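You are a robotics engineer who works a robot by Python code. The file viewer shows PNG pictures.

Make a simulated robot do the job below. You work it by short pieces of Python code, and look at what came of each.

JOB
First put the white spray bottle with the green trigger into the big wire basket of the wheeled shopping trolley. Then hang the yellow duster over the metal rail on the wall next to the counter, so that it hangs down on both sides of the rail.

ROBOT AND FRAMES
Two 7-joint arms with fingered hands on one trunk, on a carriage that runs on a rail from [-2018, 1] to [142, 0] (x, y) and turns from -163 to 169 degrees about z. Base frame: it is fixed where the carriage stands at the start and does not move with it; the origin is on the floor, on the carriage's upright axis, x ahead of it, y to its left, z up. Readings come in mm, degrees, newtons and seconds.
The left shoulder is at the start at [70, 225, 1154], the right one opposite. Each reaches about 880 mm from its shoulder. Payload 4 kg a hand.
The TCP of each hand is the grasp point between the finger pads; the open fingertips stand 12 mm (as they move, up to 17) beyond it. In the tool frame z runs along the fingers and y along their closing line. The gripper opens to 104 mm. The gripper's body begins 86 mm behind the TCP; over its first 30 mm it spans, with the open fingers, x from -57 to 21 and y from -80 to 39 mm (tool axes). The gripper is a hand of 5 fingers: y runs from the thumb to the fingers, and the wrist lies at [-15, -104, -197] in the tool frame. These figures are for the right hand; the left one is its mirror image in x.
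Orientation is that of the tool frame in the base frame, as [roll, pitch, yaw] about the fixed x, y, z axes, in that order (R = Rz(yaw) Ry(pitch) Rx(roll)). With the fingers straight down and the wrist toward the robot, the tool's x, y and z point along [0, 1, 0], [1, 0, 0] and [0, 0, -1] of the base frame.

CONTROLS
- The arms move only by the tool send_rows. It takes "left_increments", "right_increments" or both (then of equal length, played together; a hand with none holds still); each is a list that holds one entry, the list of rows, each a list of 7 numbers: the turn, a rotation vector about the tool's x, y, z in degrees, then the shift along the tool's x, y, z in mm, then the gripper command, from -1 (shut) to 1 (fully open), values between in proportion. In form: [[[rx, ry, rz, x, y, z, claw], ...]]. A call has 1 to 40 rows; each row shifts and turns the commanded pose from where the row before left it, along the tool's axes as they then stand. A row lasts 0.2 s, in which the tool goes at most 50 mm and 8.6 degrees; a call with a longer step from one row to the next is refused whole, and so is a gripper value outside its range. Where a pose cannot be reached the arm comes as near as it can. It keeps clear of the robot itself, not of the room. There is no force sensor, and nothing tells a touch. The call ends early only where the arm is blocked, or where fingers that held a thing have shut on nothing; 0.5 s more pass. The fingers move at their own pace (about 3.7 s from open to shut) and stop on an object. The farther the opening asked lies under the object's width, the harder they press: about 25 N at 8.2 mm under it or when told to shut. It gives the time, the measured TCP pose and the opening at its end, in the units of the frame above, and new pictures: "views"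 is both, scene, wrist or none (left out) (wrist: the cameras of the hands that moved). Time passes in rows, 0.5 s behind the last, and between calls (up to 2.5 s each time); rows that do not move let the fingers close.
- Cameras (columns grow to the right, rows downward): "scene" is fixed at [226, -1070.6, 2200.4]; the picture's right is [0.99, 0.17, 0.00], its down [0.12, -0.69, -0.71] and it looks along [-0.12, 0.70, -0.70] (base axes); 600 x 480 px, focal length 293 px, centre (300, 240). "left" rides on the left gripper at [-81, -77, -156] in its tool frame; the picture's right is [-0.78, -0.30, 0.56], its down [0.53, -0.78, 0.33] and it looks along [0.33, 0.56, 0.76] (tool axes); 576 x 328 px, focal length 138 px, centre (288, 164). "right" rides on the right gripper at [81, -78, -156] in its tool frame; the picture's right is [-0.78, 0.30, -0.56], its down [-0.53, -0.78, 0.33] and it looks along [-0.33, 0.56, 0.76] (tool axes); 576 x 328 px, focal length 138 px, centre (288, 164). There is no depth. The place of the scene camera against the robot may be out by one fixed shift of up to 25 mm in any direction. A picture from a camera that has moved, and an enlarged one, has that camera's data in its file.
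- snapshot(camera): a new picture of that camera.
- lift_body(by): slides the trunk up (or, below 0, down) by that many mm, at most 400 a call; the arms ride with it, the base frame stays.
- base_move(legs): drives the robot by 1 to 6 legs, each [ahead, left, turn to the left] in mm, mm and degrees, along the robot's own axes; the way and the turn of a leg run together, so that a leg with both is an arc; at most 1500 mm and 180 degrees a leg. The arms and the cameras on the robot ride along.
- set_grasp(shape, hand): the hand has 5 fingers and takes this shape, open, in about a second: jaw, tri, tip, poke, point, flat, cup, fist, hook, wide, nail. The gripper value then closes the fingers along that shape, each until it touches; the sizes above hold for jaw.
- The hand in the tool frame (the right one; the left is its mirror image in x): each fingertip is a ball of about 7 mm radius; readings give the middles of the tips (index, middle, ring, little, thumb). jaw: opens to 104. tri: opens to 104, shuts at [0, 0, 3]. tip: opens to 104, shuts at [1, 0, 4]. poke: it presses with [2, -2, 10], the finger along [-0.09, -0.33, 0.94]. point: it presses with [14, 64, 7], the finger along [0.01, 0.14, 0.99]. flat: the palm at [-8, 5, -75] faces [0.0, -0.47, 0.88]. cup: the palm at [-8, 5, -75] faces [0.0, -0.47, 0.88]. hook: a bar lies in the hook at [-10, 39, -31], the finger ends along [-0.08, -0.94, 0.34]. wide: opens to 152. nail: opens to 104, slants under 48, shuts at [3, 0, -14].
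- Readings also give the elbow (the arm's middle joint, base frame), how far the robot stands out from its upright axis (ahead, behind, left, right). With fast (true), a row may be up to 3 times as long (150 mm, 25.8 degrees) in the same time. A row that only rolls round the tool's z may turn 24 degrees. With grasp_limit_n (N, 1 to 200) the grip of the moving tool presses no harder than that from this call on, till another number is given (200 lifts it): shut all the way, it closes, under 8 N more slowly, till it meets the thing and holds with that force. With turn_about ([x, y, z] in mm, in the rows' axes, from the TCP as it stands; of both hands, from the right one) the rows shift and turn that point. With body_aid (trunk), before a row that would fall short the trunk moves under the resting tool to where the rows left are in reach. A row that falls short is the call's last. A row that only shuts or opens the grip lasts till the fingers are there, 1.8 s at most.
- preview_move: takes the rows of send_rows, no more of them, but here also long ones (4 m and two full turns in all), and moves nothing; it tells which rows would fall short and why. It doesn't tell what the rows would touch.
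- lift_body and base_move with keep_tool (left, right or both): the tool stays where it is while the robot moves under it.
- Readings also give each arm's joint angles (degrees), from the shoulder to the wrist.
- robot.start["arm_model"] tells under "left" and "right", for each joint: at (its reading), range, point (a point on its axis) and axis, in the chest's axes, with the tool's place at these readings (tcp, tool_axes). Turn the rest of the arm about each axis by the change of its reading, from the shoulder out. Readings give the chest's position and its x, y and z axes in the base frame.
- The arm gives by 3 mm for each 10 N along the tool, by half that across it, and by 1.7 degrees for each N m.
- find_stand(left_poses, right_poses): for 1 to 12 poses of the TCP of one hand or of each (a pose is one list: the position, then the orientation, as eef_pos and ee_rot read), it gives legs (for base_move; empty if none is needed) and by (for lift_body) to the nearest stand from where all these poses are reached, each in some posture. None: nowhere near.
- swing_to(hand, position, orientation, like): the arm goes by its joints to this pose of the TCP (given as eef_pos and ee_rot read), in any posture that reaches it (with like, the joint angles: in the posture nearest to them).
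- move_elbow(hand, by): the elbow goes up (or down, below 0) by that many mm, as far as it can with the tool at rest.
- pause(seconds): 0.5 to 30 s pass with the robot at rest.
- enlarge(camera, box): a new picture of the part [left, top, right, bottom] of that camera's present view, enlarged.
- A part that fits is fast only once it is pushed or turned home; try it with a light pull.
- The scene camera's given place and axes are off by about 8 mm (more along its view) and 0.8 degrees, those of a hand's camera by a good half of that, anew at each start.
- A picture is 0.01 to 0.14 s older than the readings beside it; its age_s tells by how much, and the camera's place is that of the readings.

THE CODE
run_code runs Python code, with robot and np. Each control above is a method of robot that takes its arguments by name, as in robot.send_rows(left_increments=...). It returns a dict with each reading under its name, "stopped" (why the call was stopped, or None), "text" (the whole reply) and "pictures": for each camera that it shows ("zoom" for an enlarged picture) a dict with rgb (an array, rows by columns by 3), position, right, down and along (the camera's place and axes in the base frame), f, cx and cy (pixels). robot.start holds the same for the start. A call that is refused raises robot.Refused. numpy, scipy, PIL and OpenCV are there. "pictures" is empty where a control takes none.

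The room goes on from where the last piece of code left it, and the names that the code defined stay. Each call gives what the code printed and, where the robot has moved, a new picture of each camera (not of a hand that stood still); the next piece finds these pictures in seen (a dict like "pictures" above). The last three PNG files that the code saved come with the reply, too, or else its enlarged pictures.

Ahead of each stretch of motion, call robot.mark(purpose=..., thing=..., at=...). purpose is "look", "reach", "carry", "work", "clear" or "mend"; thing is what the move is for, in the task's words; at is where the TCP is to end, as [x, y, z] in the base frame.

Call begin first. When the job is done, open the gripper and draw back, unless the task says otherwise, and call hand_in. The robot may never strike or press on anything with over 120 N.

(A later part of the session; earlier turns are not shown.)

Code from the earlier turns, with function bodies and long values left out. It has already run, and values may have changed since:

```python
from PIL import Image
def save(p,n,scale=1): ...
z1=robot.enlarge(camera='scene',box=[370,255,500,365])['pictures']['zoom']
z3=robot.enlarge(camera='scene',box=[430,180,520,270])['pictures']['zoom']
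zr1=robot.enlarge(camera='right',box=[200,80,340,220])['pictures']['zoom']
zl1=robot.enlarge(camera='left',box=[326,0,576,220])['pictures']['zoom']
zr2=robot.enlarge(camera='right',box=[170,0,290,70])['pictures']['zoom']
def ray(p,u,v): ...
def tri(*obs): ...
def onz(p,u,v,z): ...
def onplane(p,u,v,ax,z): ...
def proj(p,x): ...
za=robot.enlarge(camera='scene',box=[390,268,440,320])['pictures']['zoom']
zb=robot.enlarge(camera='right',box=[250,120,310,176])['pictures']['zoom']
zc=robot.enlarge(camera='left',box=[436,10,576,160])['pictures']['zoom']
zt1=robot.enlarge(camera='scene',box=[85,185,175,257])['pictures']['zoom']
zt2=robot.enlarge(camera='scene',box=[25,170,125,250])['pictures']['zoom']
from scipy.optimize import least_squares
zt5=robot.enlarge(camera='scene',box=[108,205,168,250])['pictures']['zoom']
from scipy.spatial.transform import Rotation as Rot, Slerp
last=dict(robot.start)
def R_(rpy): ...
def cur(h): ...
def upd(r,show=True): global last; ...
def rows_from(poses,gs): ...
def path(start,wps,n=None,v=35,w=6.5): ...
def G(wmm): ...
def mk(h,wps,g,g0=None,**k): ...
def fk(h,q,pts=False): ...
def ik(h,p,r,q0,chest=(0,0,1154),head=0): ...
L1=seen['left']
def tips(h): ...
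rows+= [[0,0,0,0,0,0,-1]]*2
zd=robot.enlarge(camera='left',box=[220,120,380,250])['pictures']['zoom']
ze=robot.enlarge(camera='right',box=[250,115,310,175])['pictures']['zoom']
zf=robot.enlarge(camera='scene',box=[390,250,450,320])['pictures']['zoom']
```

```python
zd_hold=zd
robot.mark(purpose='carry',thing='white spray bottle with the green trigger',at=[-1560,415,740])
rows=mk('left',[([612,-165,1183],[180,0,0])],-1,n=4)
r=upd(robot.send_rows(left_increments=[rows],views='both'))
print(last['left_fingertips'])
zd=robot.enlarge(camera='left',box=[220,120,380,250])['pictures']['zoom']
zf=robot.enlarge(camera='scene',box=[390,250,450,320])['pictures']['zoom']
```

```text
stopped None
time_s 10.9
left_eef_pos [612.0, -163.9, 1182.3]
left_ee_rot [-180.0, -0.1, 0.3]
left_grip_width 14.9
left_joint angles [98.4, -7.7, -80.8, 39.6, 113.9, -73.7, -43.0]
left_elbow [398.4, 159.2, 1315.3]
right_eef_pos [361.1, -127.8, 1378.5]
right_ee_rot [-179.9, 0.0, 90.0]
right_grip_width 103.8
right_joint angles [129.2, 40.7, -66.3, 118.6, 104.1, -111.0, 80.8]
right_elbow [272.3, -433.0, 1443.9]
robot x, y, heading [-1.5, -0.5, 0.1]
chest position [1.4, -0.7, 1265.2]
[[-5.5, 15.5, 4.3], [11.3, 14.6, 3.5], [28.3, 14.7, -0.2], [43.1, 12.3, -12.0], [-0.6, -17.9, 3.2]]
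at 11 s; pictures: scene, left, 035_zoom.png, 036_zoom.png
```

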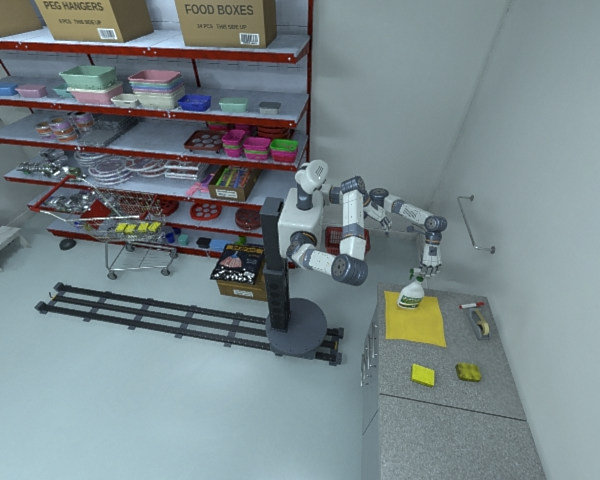

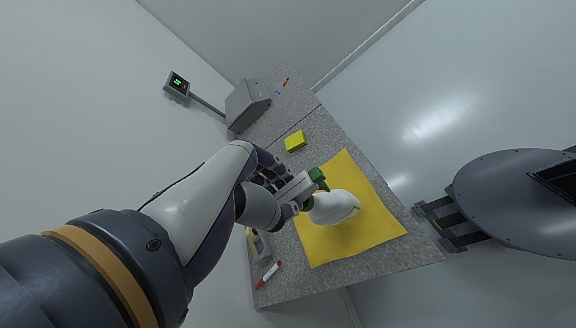

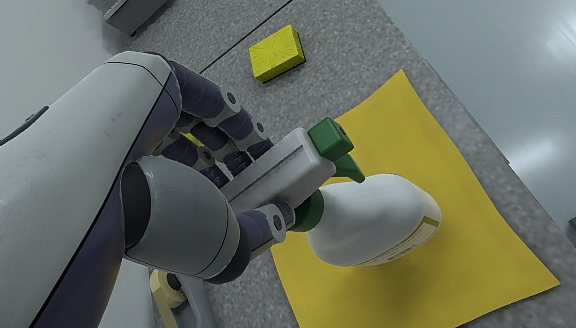

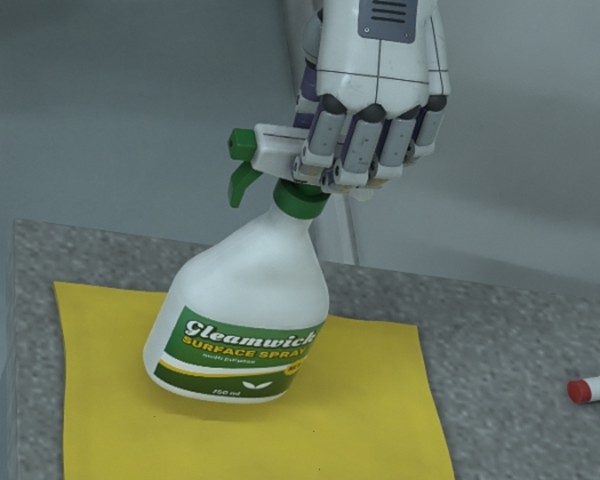

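```python
rows=mk('left',[([570,60,1185],[180,0,3]),([440,330,1165],[180,0,9])],-1,v=32)
r=robot.preview_move(left_increments=[rows]);print(r['text'])
assert 'every row' in r['text']
r=upd(robot.send_rows(left_increments=[rows],views='both'))
pre=r['pictures']
zD=robot.enlarge(camera='scene',box=[370,275,470,355])['pictures']['zoom']
zDr=robot.enlarge(camera='right',box=[200,110,320,210])['pictures']['zoom']
save(pre['left'],'left_pre.png',2)
if last['left_grip_width']>10 and last['left_elbow'][1]<570:
    r=upd(robot.base_move(legs=[[-1000,0,0],[-990,0,0]]))
    save(robot.snapshot(camera='left')['pictures']['left'],'l.png',2)
```

```text
every row is in reach
left fingertips at the last pose, as now bent (base frame): [[438.0, 313.0, 1163.0], [454.0, 317.0, 1163.0], [471.0, 319.0, 1167.0], [485.0, 325.0, 1179.0], [437.0, 346.0, 1164.0]]
stopped None
time_s 15.6
left_eef_pos [440.1, 330.6, 1166.9]
left_ee_rot [-179.6, -0.3, 8.8]
left_grip_width 14.8
left_joint angles [93.5, 78.6, -75.9, 104.6, 124.2, -83.9, -51.5]
left_elbow [156.4, 555.6, 1270.3]
right_eef_pos [360.8, -127.5, 1378.5]
right_ee_rot [180.0, 0.0, 90.0]
right_grip_width 103.8
right_joint angles [129.4, 40.5, -66.2, 118.0, 104.2, -111.2, 80.6]
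right_elbow [273.6, -432.2, 1441.1]
robot x, y, heading [-1.5, -0.5, 0.1]
chest position [0.1, 1.4, 1262.2]
stopped None
time_s 26.2
left_eef_pos [-1542.0, 328.3, 1168.1]
left_ee_rot [-179.6, -0.2, 8.6]
left_grip_width 14.9
left_joint angles [93.5, 78.4, -75.9, 104.5, 124.2, -84.0, -51.4]
left_elbow [-1824.5, 554.9, 1271.2]
right_eef_pos [-1623.1, -127.2, 1377.5]
right_ee_rot [180.0, 0.0, 89.9]
right_grip_width 103.8
right_joint angles [129.4, 40.5, -66.2, 118.0, 104.2, -111.2, 80.6]
right_elbow [-1712.9, -435.3, 1439.6]
robot x, y, heading [-1985.1, -1.6, -0.2]
chest position [-1983.4, 0.5, 1261.3]
at 26 s; pictures: scene, right, left, left_pre.png, l.png
```

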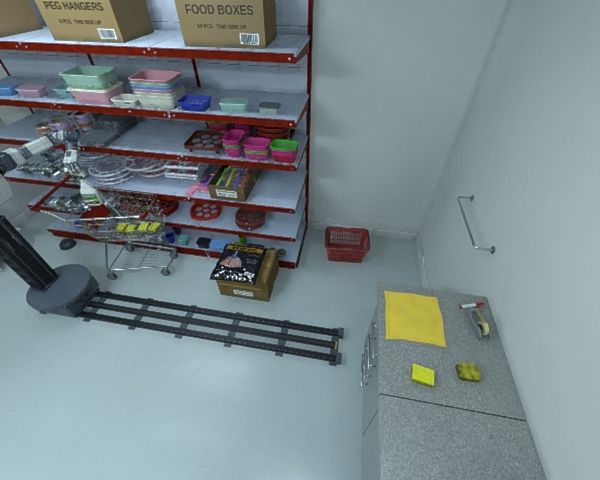

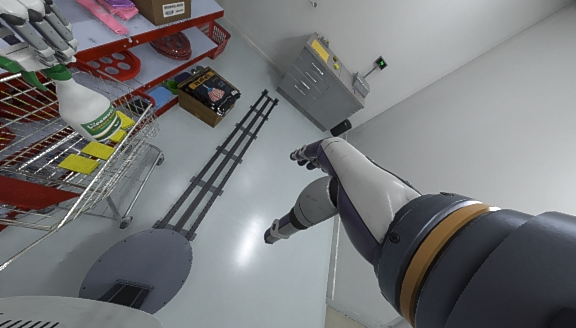

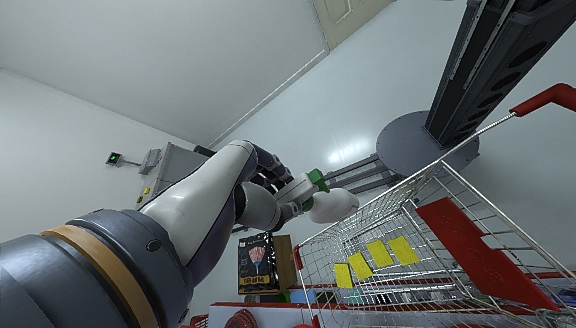

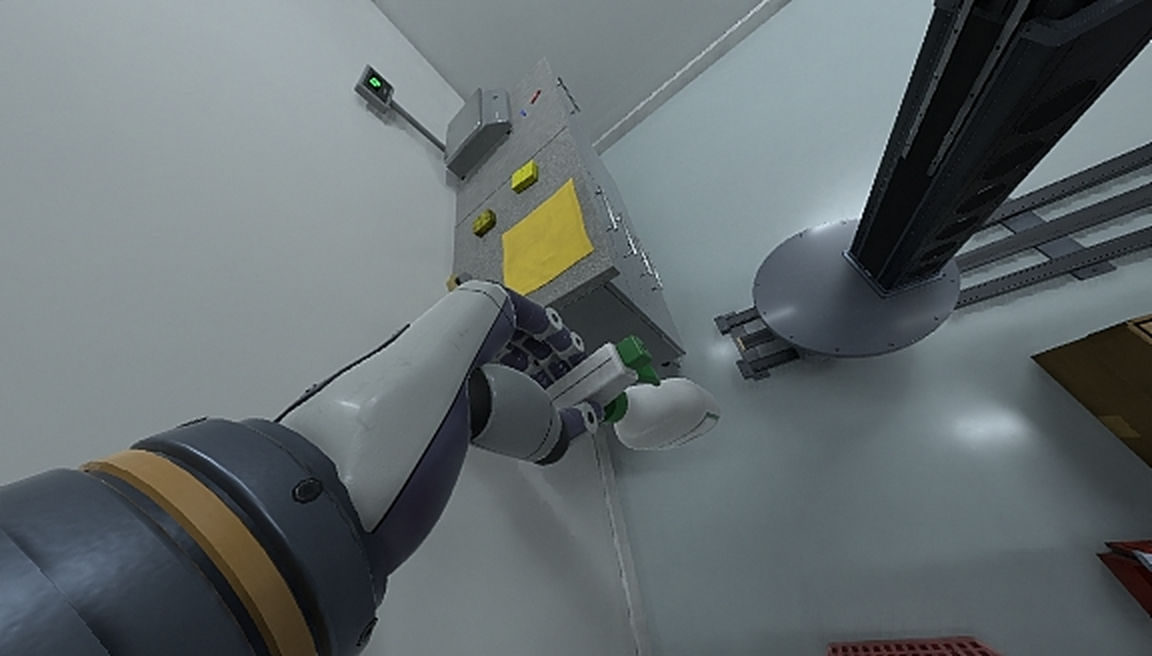

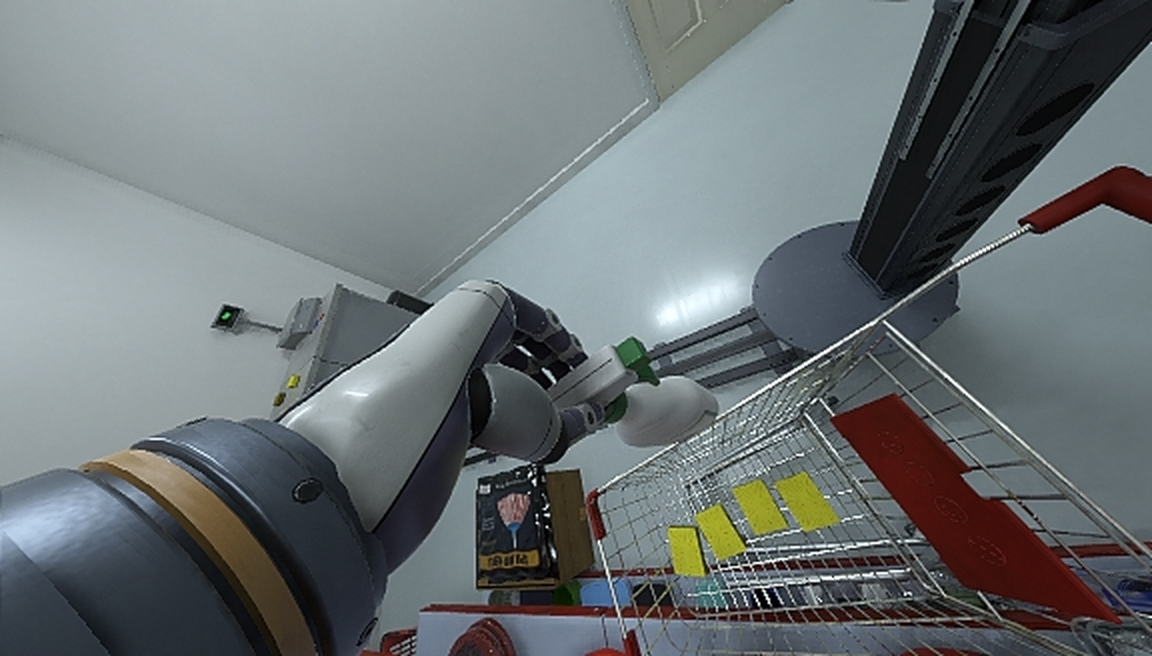

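```python
tl=robot.enlarge(camera='left',box=[285,150,480,328])['pictures']['zoom']
tl2=robot.enlarge(camera='left',box=[315,190,465,300])['pictures']['zoom']
tr=robot.enlarge(camera='right',box=[0,95,180,245])['pictures']['zoom']
save(tl,'a.png',2);save(tl2,'b.png',2);save(tr,'c.png',2)
```

```text
at 26 s; pictures: a.png, b.png, c.png
```

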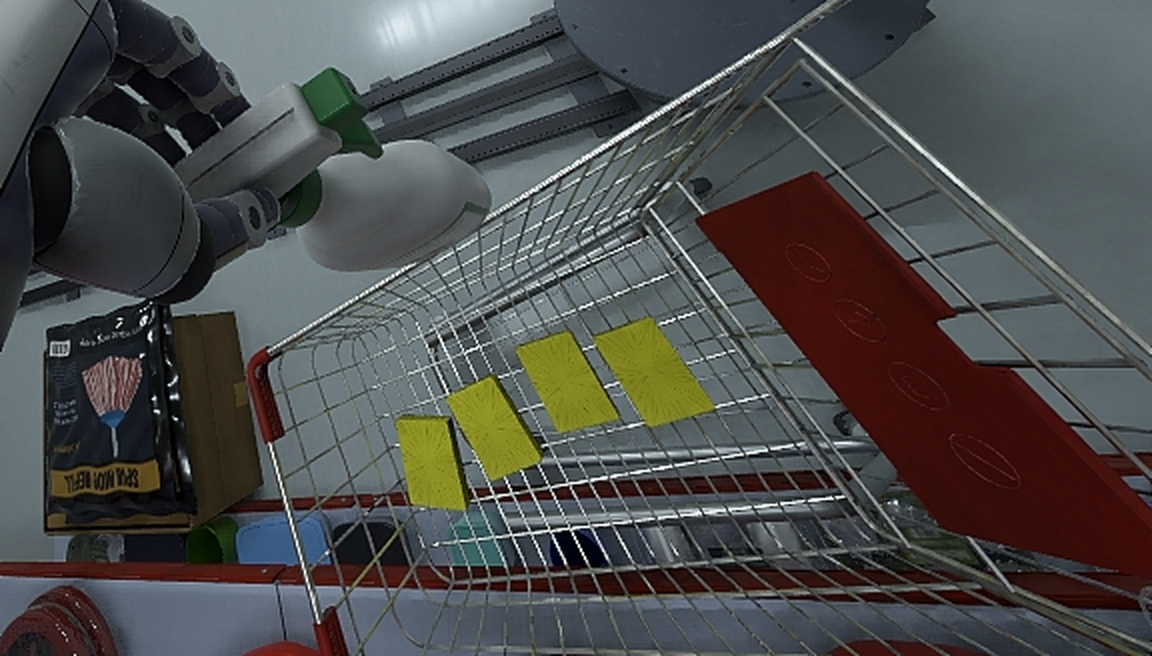

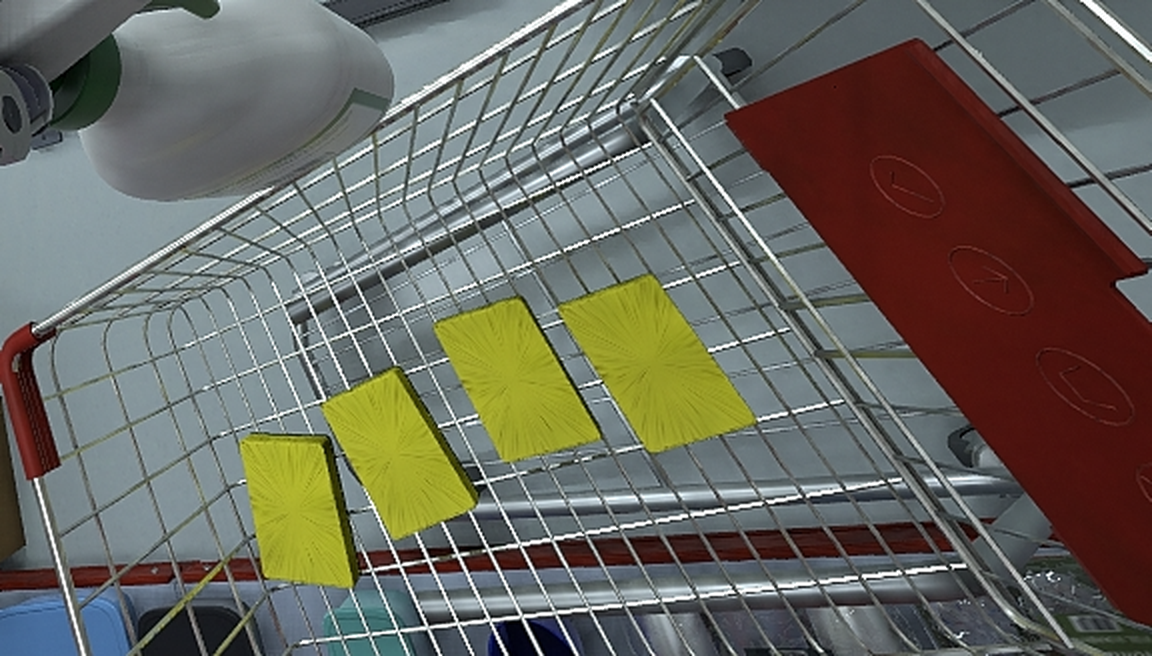

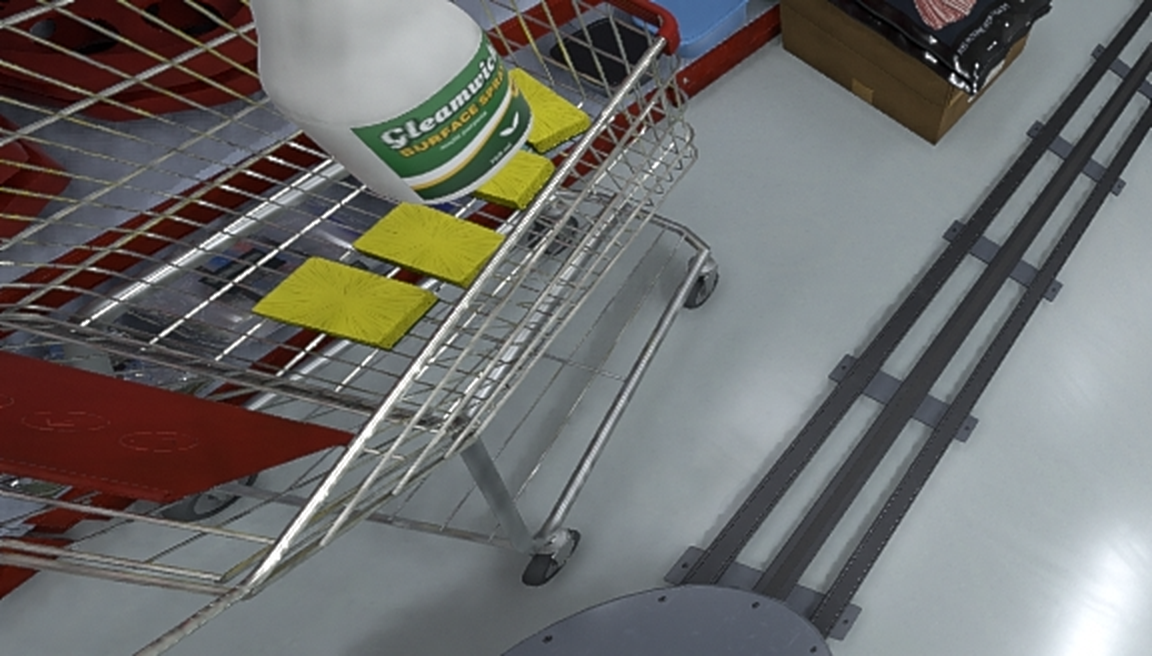

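```python
def camname(p):
    pos=np.array(p['position'])
    if np.linalg.norm(pos-[226,-1070.6,2200.4])<5: return 0
    return p['_c']
for p in (zl1,zc,tl,tl2,L1): p['_c']=1
for p in (zr1,zr2,zb,tr,ze): p['_c']=2
# rebuild the hover zoom camera
zd0=dict(L1); k=328/110; zd0['f']=L1['f']*k; zd0['cx']=288+(288-320)*k; zd0['cy']=164+(164-195)*k
print(proj(zd0,[581,-170,1145]))
def h(p,u,v): return (p,u/2,v/2)
OBS={
'FL':[(z1,79,157),(zr1,200,208),(zl1,410,279),(zb,8,285),(zd0,559,284)],
'FR':[(z1,309,185),(zb,166,26),(zc,161,244),(ze,133,110)],
'NR':[(z1,350,403),(zc,368,111),(zd0,188,147),(ze,342,255)],
'NL':[(z1,85,365),(zr1,329,281),(zd0,368,29)],
'flange':[(z3,396,373),(zr2,402,167),(zl1,146,144)],
'linef':[(za,275,87),(zb,385,124),(zd0,302,145),(ze,282,215)],
'liner':[(za,410,107),(zb,414,47),(zc,487,34),(zd0,203,200),(ze,309,152)],
'trig':[(za,240,177),(zb,316,177),(zc,521,167),(zd0,347,174)],
'pen':[(z1,412,227),(zr1,297,86),(zc,142,191),(ze,208,66)],
's1nr':[h(tl2,650,277),h(tr,382,335),(zt5,72,265)],
's1nf':[h(tl2,560,307),h(tr,430,292),(zt5,148,265)],
's1fr':[h(tl2,755,423),h(tr,253,310),(zt5,112,202)],
's1ff':[h(tl2,652,452),h(tr,312,258),(zt5,192,199)],
's2nr':[h(tl2,518,298),h(tr,463,275),(zt5,163,275)],
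's2nf':[h(tl2,436,325),h(tr,503,236),(zt5,240,275)],
's2fr':[h(tl2,598,438),h(tr,353,245),(zt5,205,211)],
's2ff':[h(tl2,507,462),(zt5,287,212)],
's3nr':[h(tl2,396,370),h(tr,520,197),(zt5,297,265)],
's3nf':[h(tl2,323,405),h(tr,550,162),(zt5,378,265)],
's3ff':[h(tl2,395,540),(zt5,407,196)],
's4nf':[h(tl2,241,440),h(tr,586,115),(zt5,465,262)],
'rimrear':[h(tl,795,36),h(tr,247,590),(zt2,238,303)],
'rimfront':[h(tl,270,355),h(tr,665,42),(zt1,361,213)],
'rimfront2':[h(tl,273,440),(zt1,415,168)],
'rimfrontfar':[h(tl,321,622),(zt1,462,97)],
'seat':[h(tl,697,218),h(tr,357,438),(zt2,430,362)],
}
KNOWN=[((zd0,184,75),[609,-215,1186]),((zd0,241,260),[616,-127,1188]),((ze,277,112),[616,-127,1188]),((zf,274,136),[616,-127,1188]),((zf,281,240),[609,-215,1186]),((zf,374,237),[657,-217,1205])]
def corr(p,c):
    i=camname(p);d=c[6*i:6*i+6]
    M=np.array([p['right'],p['down'],p['along']],float).T
    M2=M@Rot.from_rotvec(d[:3],degrees=True).as_matrix()
    q=dict(p);q['right'],q['down'],q['along']=M2.T;q['position']=np.array(p['position'])+M@d[3:];return q
def ba():
    names=list(OBS);X0=np.array([tri(*OBS[n])[0] for n in names])
    sig=np.array([.6]*3+[12]*3+([.4]*3+[4]*3)*2)
    def res(p,u,v,X,c):
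        q=corr(p,c);o,d=ray(q,u,v);e=X-o;D=np.linalg.norm(e)
        return np.cross(e,d)/(1.2+D*0.0012)
    def f(x):
        c=x[:18];X=x[18:].reshape(-1,3);out=[c/sig]
        for n,Xn in zip(names,X):
            for p,u,v in OBS[n]: out.append(res(p,u,v,Xn,c))
        for (p,u,v),Xn in KNOWN: out.append(res(p,u,v,np.array(Xn,float),c))
        return np.concatenate(out)
    o=least_squares(f,np.r_[np.zeros(18),X0.ravel()],loss='soft_l1')
    c=o.x[:18];print(c.reshape(3,6).round(2),o.cost)
    for n in names: print(n,tri(*[(corr(p,c),u,v) for p,u,v in OBS[n]]))
    return c
CC=ba()
```

```text
[294.9 136.1]
[[-2.900e-01 -5.600e-01 -1.000e-02  9.790e+00 -1.203e+01 -1.253e+01]
 [-3.300e-01 -5.000e-01  6.000e-02 -2.490e+00 -3.920e+00  1.900e+00]
 [ 3.200e-01 -1.800e-01  1.000e-02  8.900e-01 -2.160e+00 -6.150e+00]] 55.97012195423839
FL (array([511.1, -63.6, 883.1]), [2.4, 1.5, 1.5, 0.8, 0.1])
FR (array([789.8, -55.3, 881.5]), [1.6, 0.6, 0.4, 0.7])
NR (array([ 793. , -336.9,  880.4]), [1.6, 1.0, 1.3, 1.2])
NL (array([ 513.4, -344.3,  884.4]), [0.4, 0.8, 0.5])
flange (array([1061. ,  184.5, 1054.1]), [0.3, 1.0, 0.8])
linef (array([ 582.5, -166.8, 1149.4]), [2.5, 2.4, 1.1, 0.4])
liner (array([ 646.8, -166.7, 1146.8]), [3.3, 0.9, 1.3, 1.5, 1.0])
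trig (array([ 583.9, -165.8, 1076. ]), [2.2, 2.7, 1.0, 2.9])
pen (array([902.1, -96.8, 883.4]), [0.9, 0.6, 0.6, 0.8])
s1nr (array([-1647.8,   445. ,   531.5]), [2.2, 3.0, 2.0])
s1nf (array([-1589.1,   456.1,   526.6]), [0.7, 1.2, 1.9])
s1fr (array([-1666.7,   529.5,   527.5]), [3.2, 1.1, 4.0])
s1ff (array([-1603.7,   542.9,   525. ]), [0.8, 0.9, 0.3])
s2nr (array([-1564. ,   445.8,   531.6]), [2.6, 2.8, 0.8])
s2nf (array([-1504.3,   457. ,   527.4]), [2.4, 0.9, 2.8])
s2fr (array([-1578.2,   530.1,   529. ]), [2.5, 0.5, 2.7])
s2ff (array([-1514.2,   542.9,   522.9]), [1.1, 1.1])
s3nr (array([-1461.4,   479. ,   528.3]), [3.8, 3.9, 0.3])
s3nf (array([-1400.6,   496.7,   520.5]), [0.5, 0.9, 0.8])
s3ff (array([-1421.3,   581.3,   523.4]), [0.4, 0.4])
s4nf (array([-1326.8,   513.3,   523.7]), [0.5, 1.9, 1.6])
rimrear (array([-1828.3,   257.8,   768.5]), [1.0, 1.8, 1.7])
rimfront (array([-1297.3,   403. ,   762.5]), [3.9, 1.7, 2.5])
rimfront2 (array([-1279.7,   482.9,   764.4]), [1.6, 1.6])
rimfrontfar (array([-1296.1,   617.7,   765.3]), [2.3, 2.3])
seat (array([-1732.3,   361.7,   588.8]), [0.9, 1.1, 0.3])
at 26 s; pictures: none, as the robot has not moved
```

```python
import cv2
def ortho(p,z,x0,x1,y0,y1,sc=2):
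    q=corr(p,CC)
    xs=np.arange(x0,x1,1/sc);ys=np.arange(y1,y0,-1/sc)
    X,Y=np.meshgrid(xs,ys);P=np.stack([X,Y,np.full_like(X,z)],-1)-q['position']
    w=P@q['along'];u=q['cx']+q['f']*(P@q['right'])/w;v=q['cy']+q['f']*(P@q['down'])/w
    im=cv2.remap(np.asarray(p['rgb']).astype('uint8'),(u-.5).astype('float32'),(v-.5).astype('float32'),cv2.INTER_CUBIC)
    for x in range(int(np.ceil(x0/50)*50),x1,50):
        cv2.line(im,(int((x-x0)*sc),0),(int((x-x0)*sc),12),(255,0,255),1);cv2.putText(im,str(x),(int((x-x0)*sc)-20,25),0,.4,(255,0,255))
        for y in range(int(np.ceil(y0/50)*50),y1,50): cv2.circle(im,(int((x-x0)*sc),int((y1-y)*sc)),2,(255,0,255),-1)
    for y in range(int(np.ceil(y0/50)*50),y1,50): cv2.putText(im,str(y),(2,int((y1-y)*sc)+4),0,.4,(255,0,255))
    return im
Image.fromarray(ortho(tl2,498,-1780,-1230,290,720)).save('a.png')
Image.fromarray(ortho(tr,498,-1780,-1230,290,720)).save('b.png')
Image.fromarray(ortho(zt5,498,-1780,-1230,290,720)).save('c.png')
C=lambda p:corr(p,CC)
print(tri(h(C(tr),388,349),(C(zt5),80,288)),tri(h(C(tr),468,289),(C(zt5),173,300)),tri(h(C(tr),524,210),(C(zt5),307,289)))
print(tri(h(C(tl2),965,565),h(C(tr),80,324)),tri(h(C(tl2),905,480),h(C(tr),148,340)),tri(h(C(tl2),845,400),h(C(tr),217,358)))
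```

```text
(array([-1653.8,   444.1,   504. ]), [1.5, 1.5]) (array([-1568.7,   446.1,   501.4]), [1.1, 1.1]) (array([-1463. ,   478.3,   501.4]), [0.9, 0.9])
(array([-1726.7,   611.4,   500.1]), [0.1, 0.1]) (array([-1721. ,   569.7,   504.6]), [1.1, 1.1]) (array([-1715.5,   529.2,   499.3]), [1.3, 1.3])
at 26 s; pictures: a.png, b.png, c.png
```

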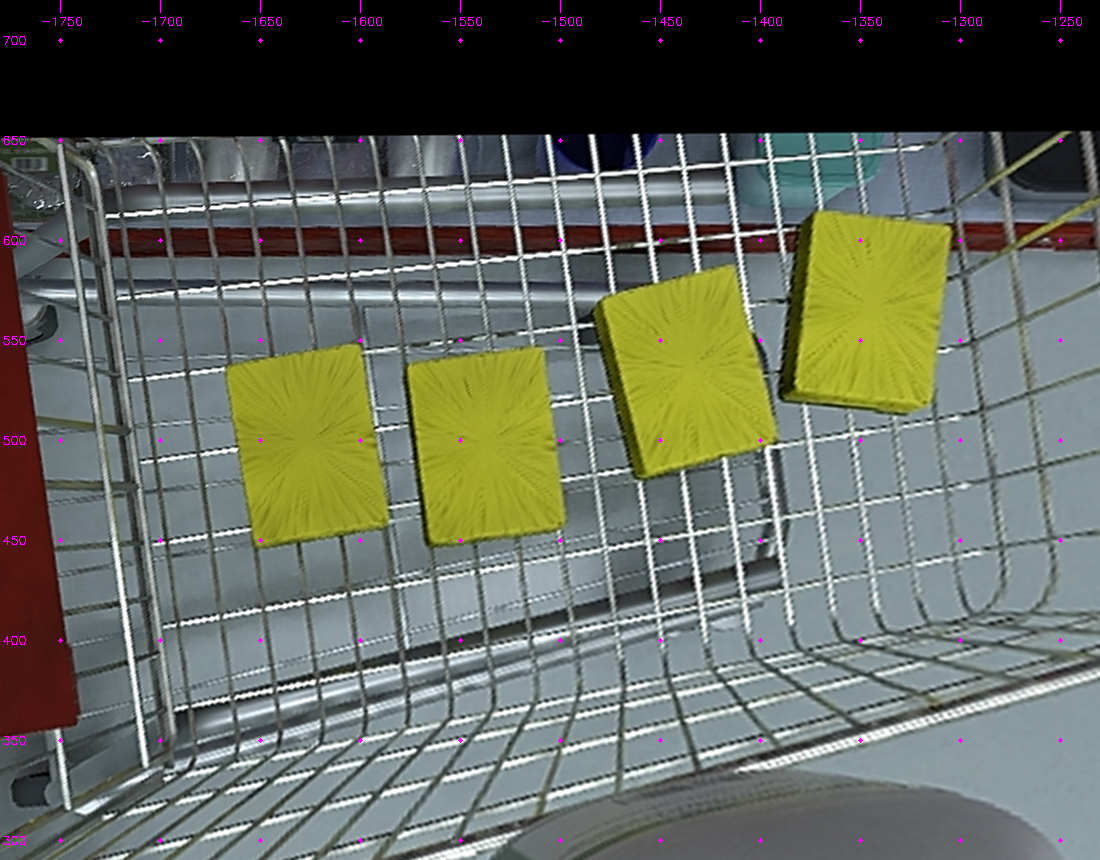

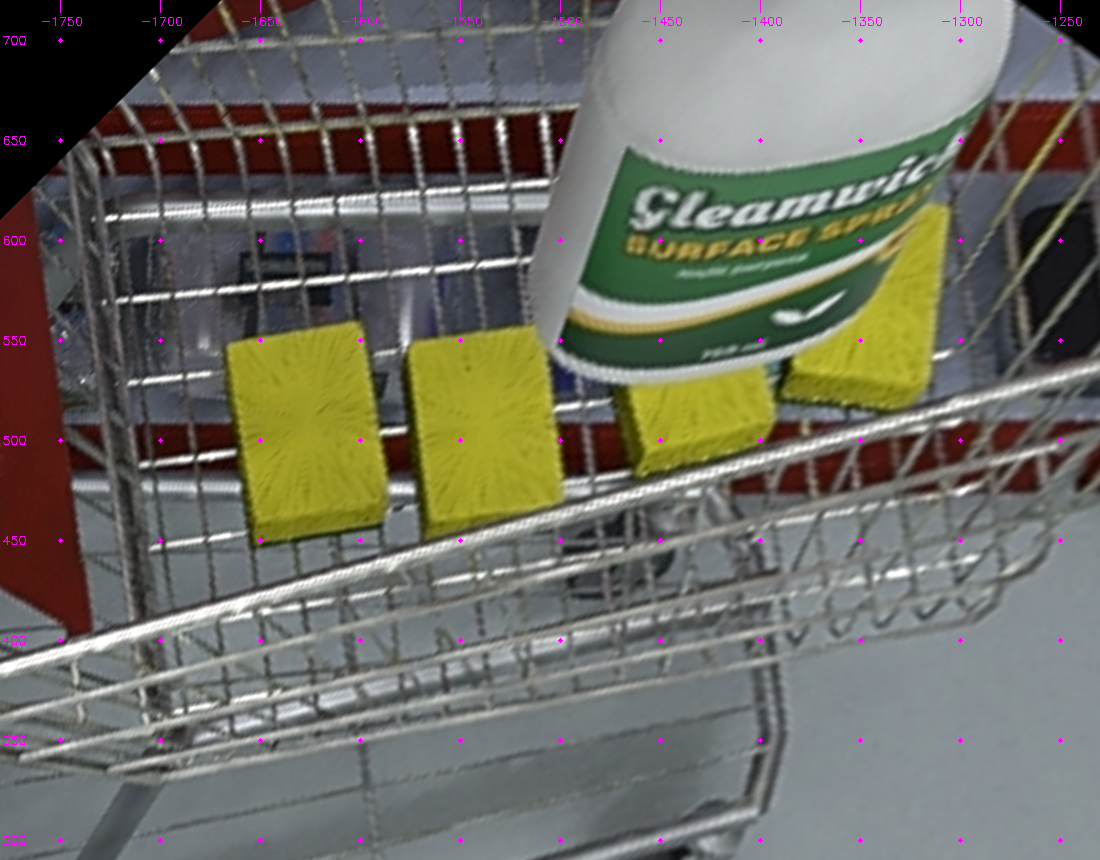

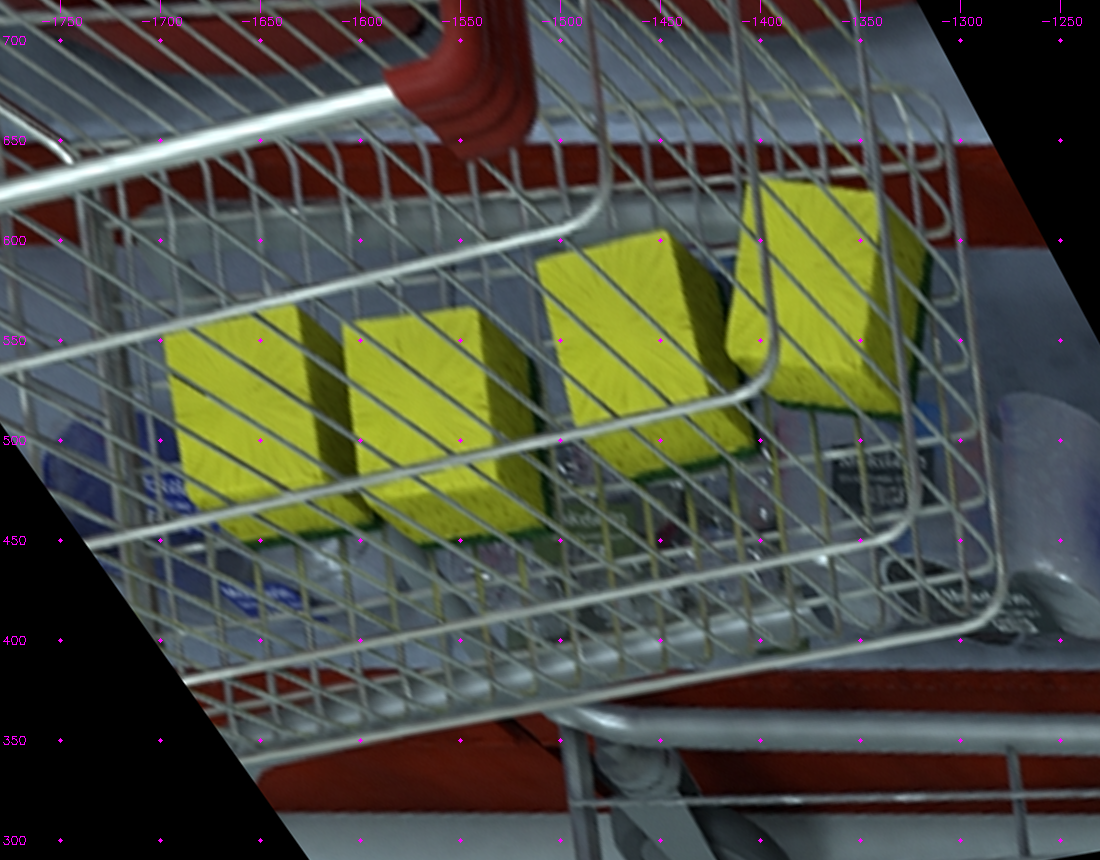

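```python
robot.mark(purpose='carry',thing='white spray bottle with the green trigger',at=[-1615,402,750])
rows=mk('left',[([-1612,400,1075],[180,0,10]),([-1615,402,1000],[180,0,10]),([-1615,402,795],[180,0,10])],-1,v=30)
r=robot.preview_move(left_increments=[rows]);print(r['text'])
assert 'every row' in r['text']
r=upd(robot.send_rows(left_increments=[rows],views='both'))
u1=robot.enlarge(camera='left',box=[270,150,420,270])['pictures']['zoom'];u1['_c']=1
u2=robot.enlarge(camera='right',box=[30,130,140,220])['pictures']['zoom'];u2['_c']=2
u3=robot.enlarge(camera='scene',box=[80,185,160,249])['pictures']['zoom']
save(u1,'a.png',2);save(u2,'b.png',2);save(u3,'c.png',1.5)
```

```text
every row is in reach
left fingertips at the last pose, as now bent (base frame): [[-1618.0, 387.0, 790.0], [-1603.0, 390.0, 790.0], [-1586.0, 394.0, 794.0], [-1572.0, 398.0, 806.0], [-1619.0, 420.0, 791.0]]
stopped None
time_s 30.5
left_eef_pos [-1616.7, 403.6, 793.5]
left_ee_rot [-179.9, 0.1, 10.0]
left_grip_width 14.5
left_joint angles [61.1, 79.2, -106.1, 91.7, 135.3, -41.2, -103.6]
left_elbow [-1840.7, 558.4, 1215.1]
right_eef_pos [-1623.5, -126.8, 1377.6]
right_ee_rot [180.0, 0.0, 89.9]
right_grip_width 103.8
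right_joint angles [129.4, 40.5, -66.2, 118.0, 104.2, -111.2, 80.5]
right_elbow [-1712.9, -435.3, 1439.6]
robot x, y, heading [-1985.1, -1.6, -0.2]
chest position [-1983.8, 0.9, 1261.3]
at 30 s; pictures: scene, left, a.png, b.png, c.png
```

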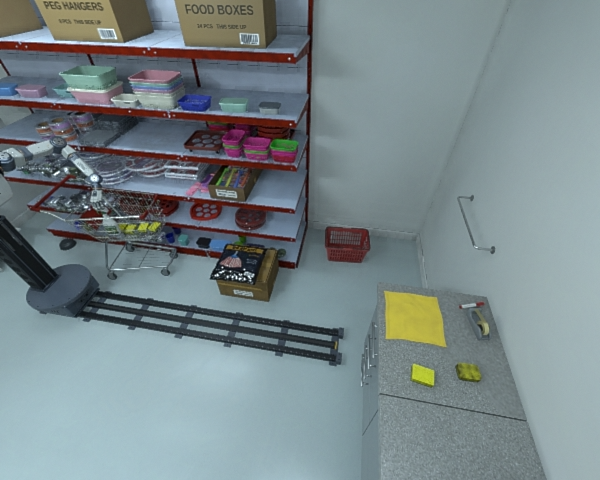

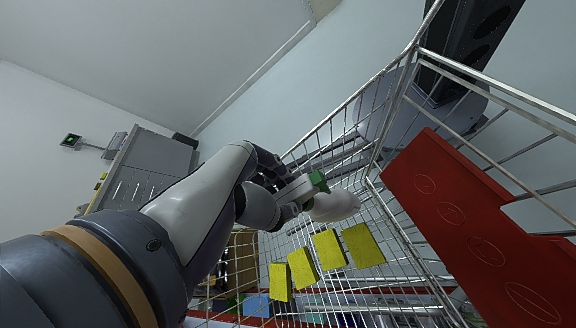

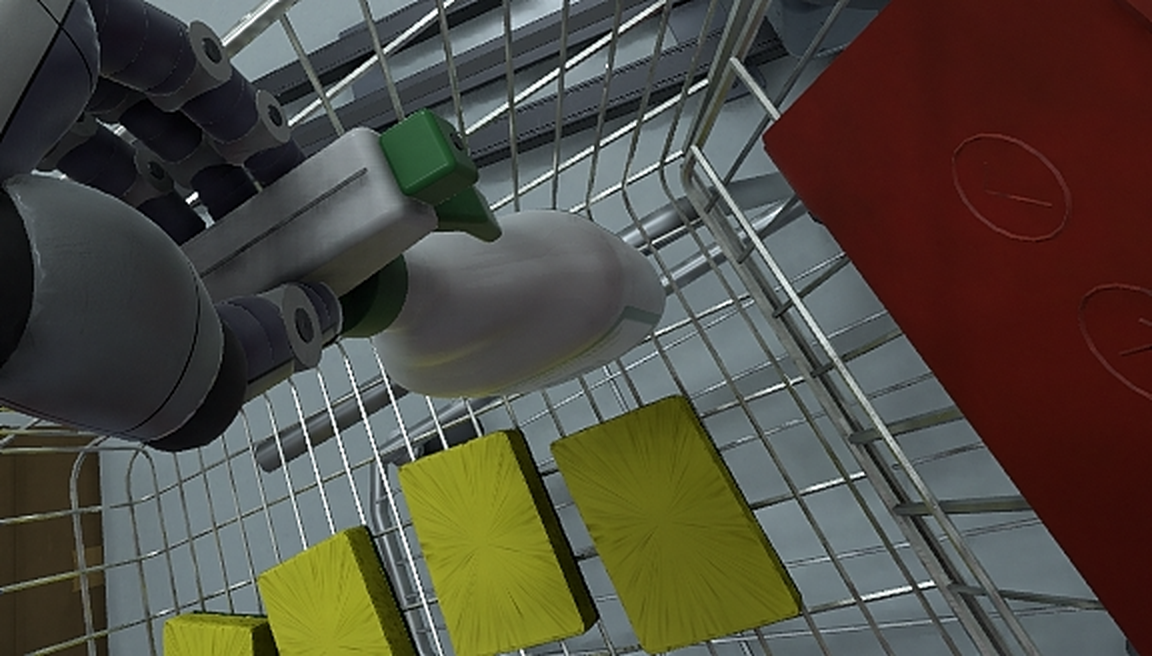

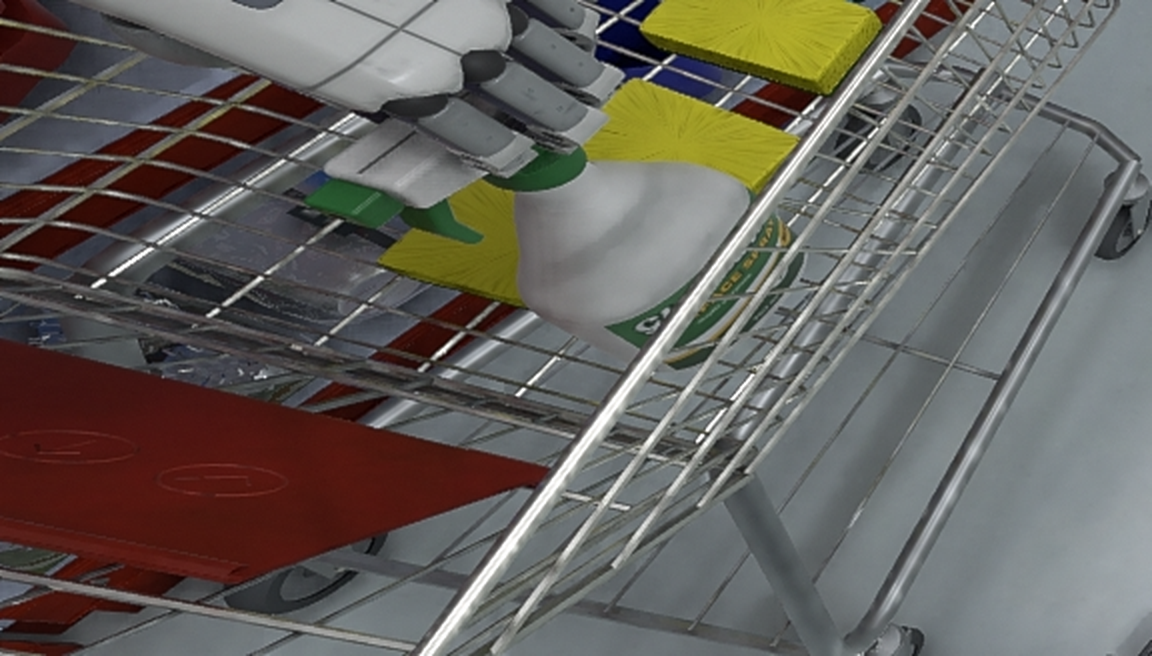

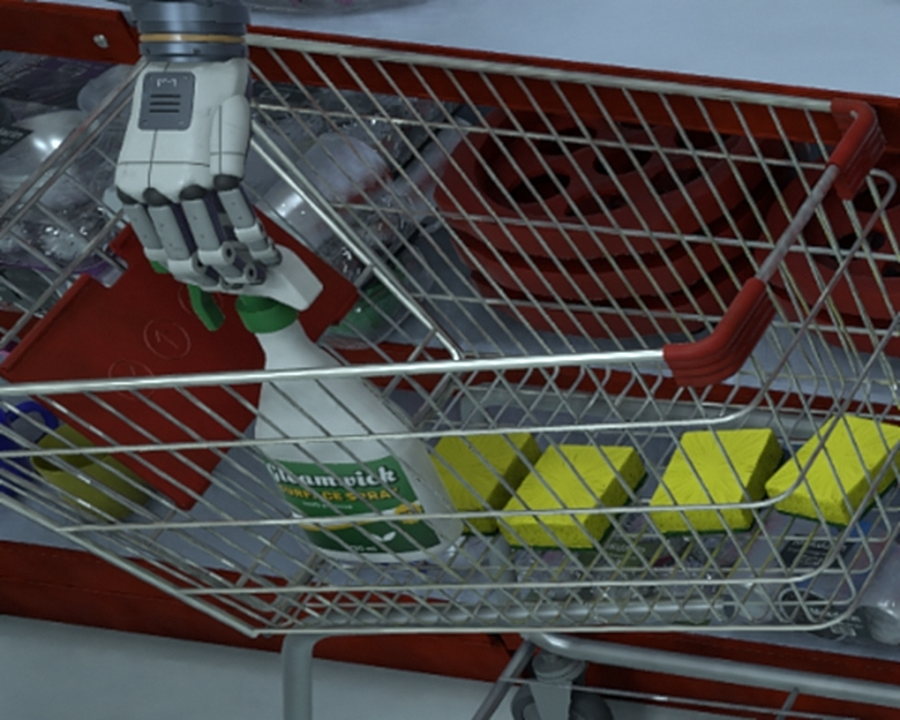

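```python
for uv in [(668,290),(655,330),(640,250)]: print('u1',onz(*h(C(u1),*uv),546))
for uv in [(690,368),(750,340),(800,285),(805,255)]: print('u2',onz(*h(C(u2),*uv),544))
for uv in [(325,555),(380,565),(440,560),(463,530)]: print('u3',onz(C(u3),uv[0]/1.5,uv[1]/1.5,544))
print('leaf',tri((C(u3),396/1.5,538/1.5),h(C(u2),765,297)))
print('leaf at start',onplane(C(za),274,415,1,-193))
print('s1nr',tri(h(C(u1),680,398),h(C(tl2),650,277),h(C(tr),382,335)),'bottom s2',tri(h(C(u1),520,430),h(C(tr),468,289)))
for uv in [(128,385),(150,413),(220,432),(290,438),(322,428)]: print('za',onz(C(za),*uv,884))
Image.fromarray(ortho(u1,499,-1780,-1430,290,560,3)).save('a.png')
```

```text
u1 [-1669.    404.9   546. ]
u1 [-1657.2   420.3   546. ]
u1 [-1664.2   384.4   546. ]
u2 [-1658.5   380.1   544. ]
u2 [-1631.5   371.2   544. ]
u2 [-1590.5   377.8   544. ]
u2 [-1572.7   389.7   544. ]
u3 [-1652.8   374.5   544. ]
u3 [-1605.9   371.9   544. ]
u3 [-1565.4   384.3   544. ]
u3 [-1568.1   416.6   544. ]
leaf (array([-1604. ,   387.6,   550.8]), [5.4, 5.4])
leaf at start [ 643.5 -193.   907.8]
s1nr (array([-1649.5,   448.1,   525.1]), [4.5, 1.9, 5.0]) bottom s2 (array([-1567.8,   448.7,   498.5]), [0.2, 0.2])
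za [ 571.9 -171.7  884. ]
za [ 583.1 -187.8  884. ]
za [ 620.6 -193.3  884. ]
za [ 658.4 -190.4  884. ]
za [ 676.4 -180.8  884. ]
at 30 s; pictures: a.png
```

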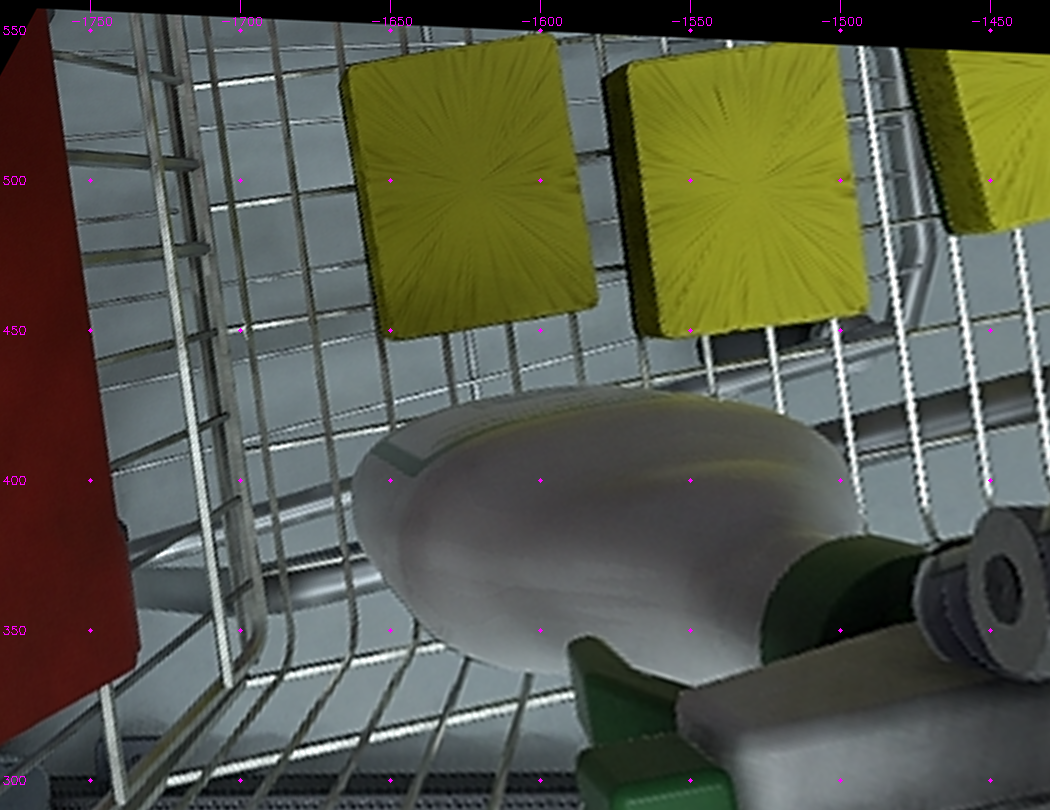

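```python
rows=mk('left',[([-1618,403,748],[180,-1.5,10])],-1,n=6)
r=upd(robot.send_rows(left_increments=[rows],views='both'))
print(last['left_fingertips'])
v1=robot.enlarge(camera='left',box=[270,150,420,270])['pictures']['zoom'];v1['_c']=1
v2=robot.enlarge(camera='right',box=[30,130,140,220])['pictures']['zoom'];v2['_c']=2
v3=robot.enlarge(camera='scene',box=[80,185,160,249])['pictures']['zoom']
save(v1,'a.png',2);save(v2,'b.png',2);save(v3,'c.png',1.5)
```

```text
stopped None
time_s 32.1
left_eef_pos [-1617.5, 400.2, 751.1]
left_ee_rot [-180.0, -1.7, 10.0]
left_grip_width 14.8
left_joint angles [53.8, 74.7, -104.4, 86.3, 141.4, -36.9, -112.4]
left_elbow [-1828.6, 548.4, 1195.1]
right_eef_pos [-1624.3, -128.0, 1379.8]
right_ee_rot [180.0, 0.0, 89.9]
right_grip_width 103.8
right_joint angles [129.4, 40.5, -66.2, 118.0, 104.2, -111.2, 80.6]
right_elbow [-1712.5, -431.5, 1441.8]
robot x, y, heading [-1985.1, -1.6, -0.2]
chest position [-1983.8, 1.2, 1262.2]
[[-6.5, 13.5, 3.5], [11.0, 14.9, 4.7], [27.5, 14.8, -0.3], [43.1, 12.3, -12.0], [0.0, -18.7, 2.9]]
at 32 s; pictures: scene, left, a.png, b.png, c.png
```

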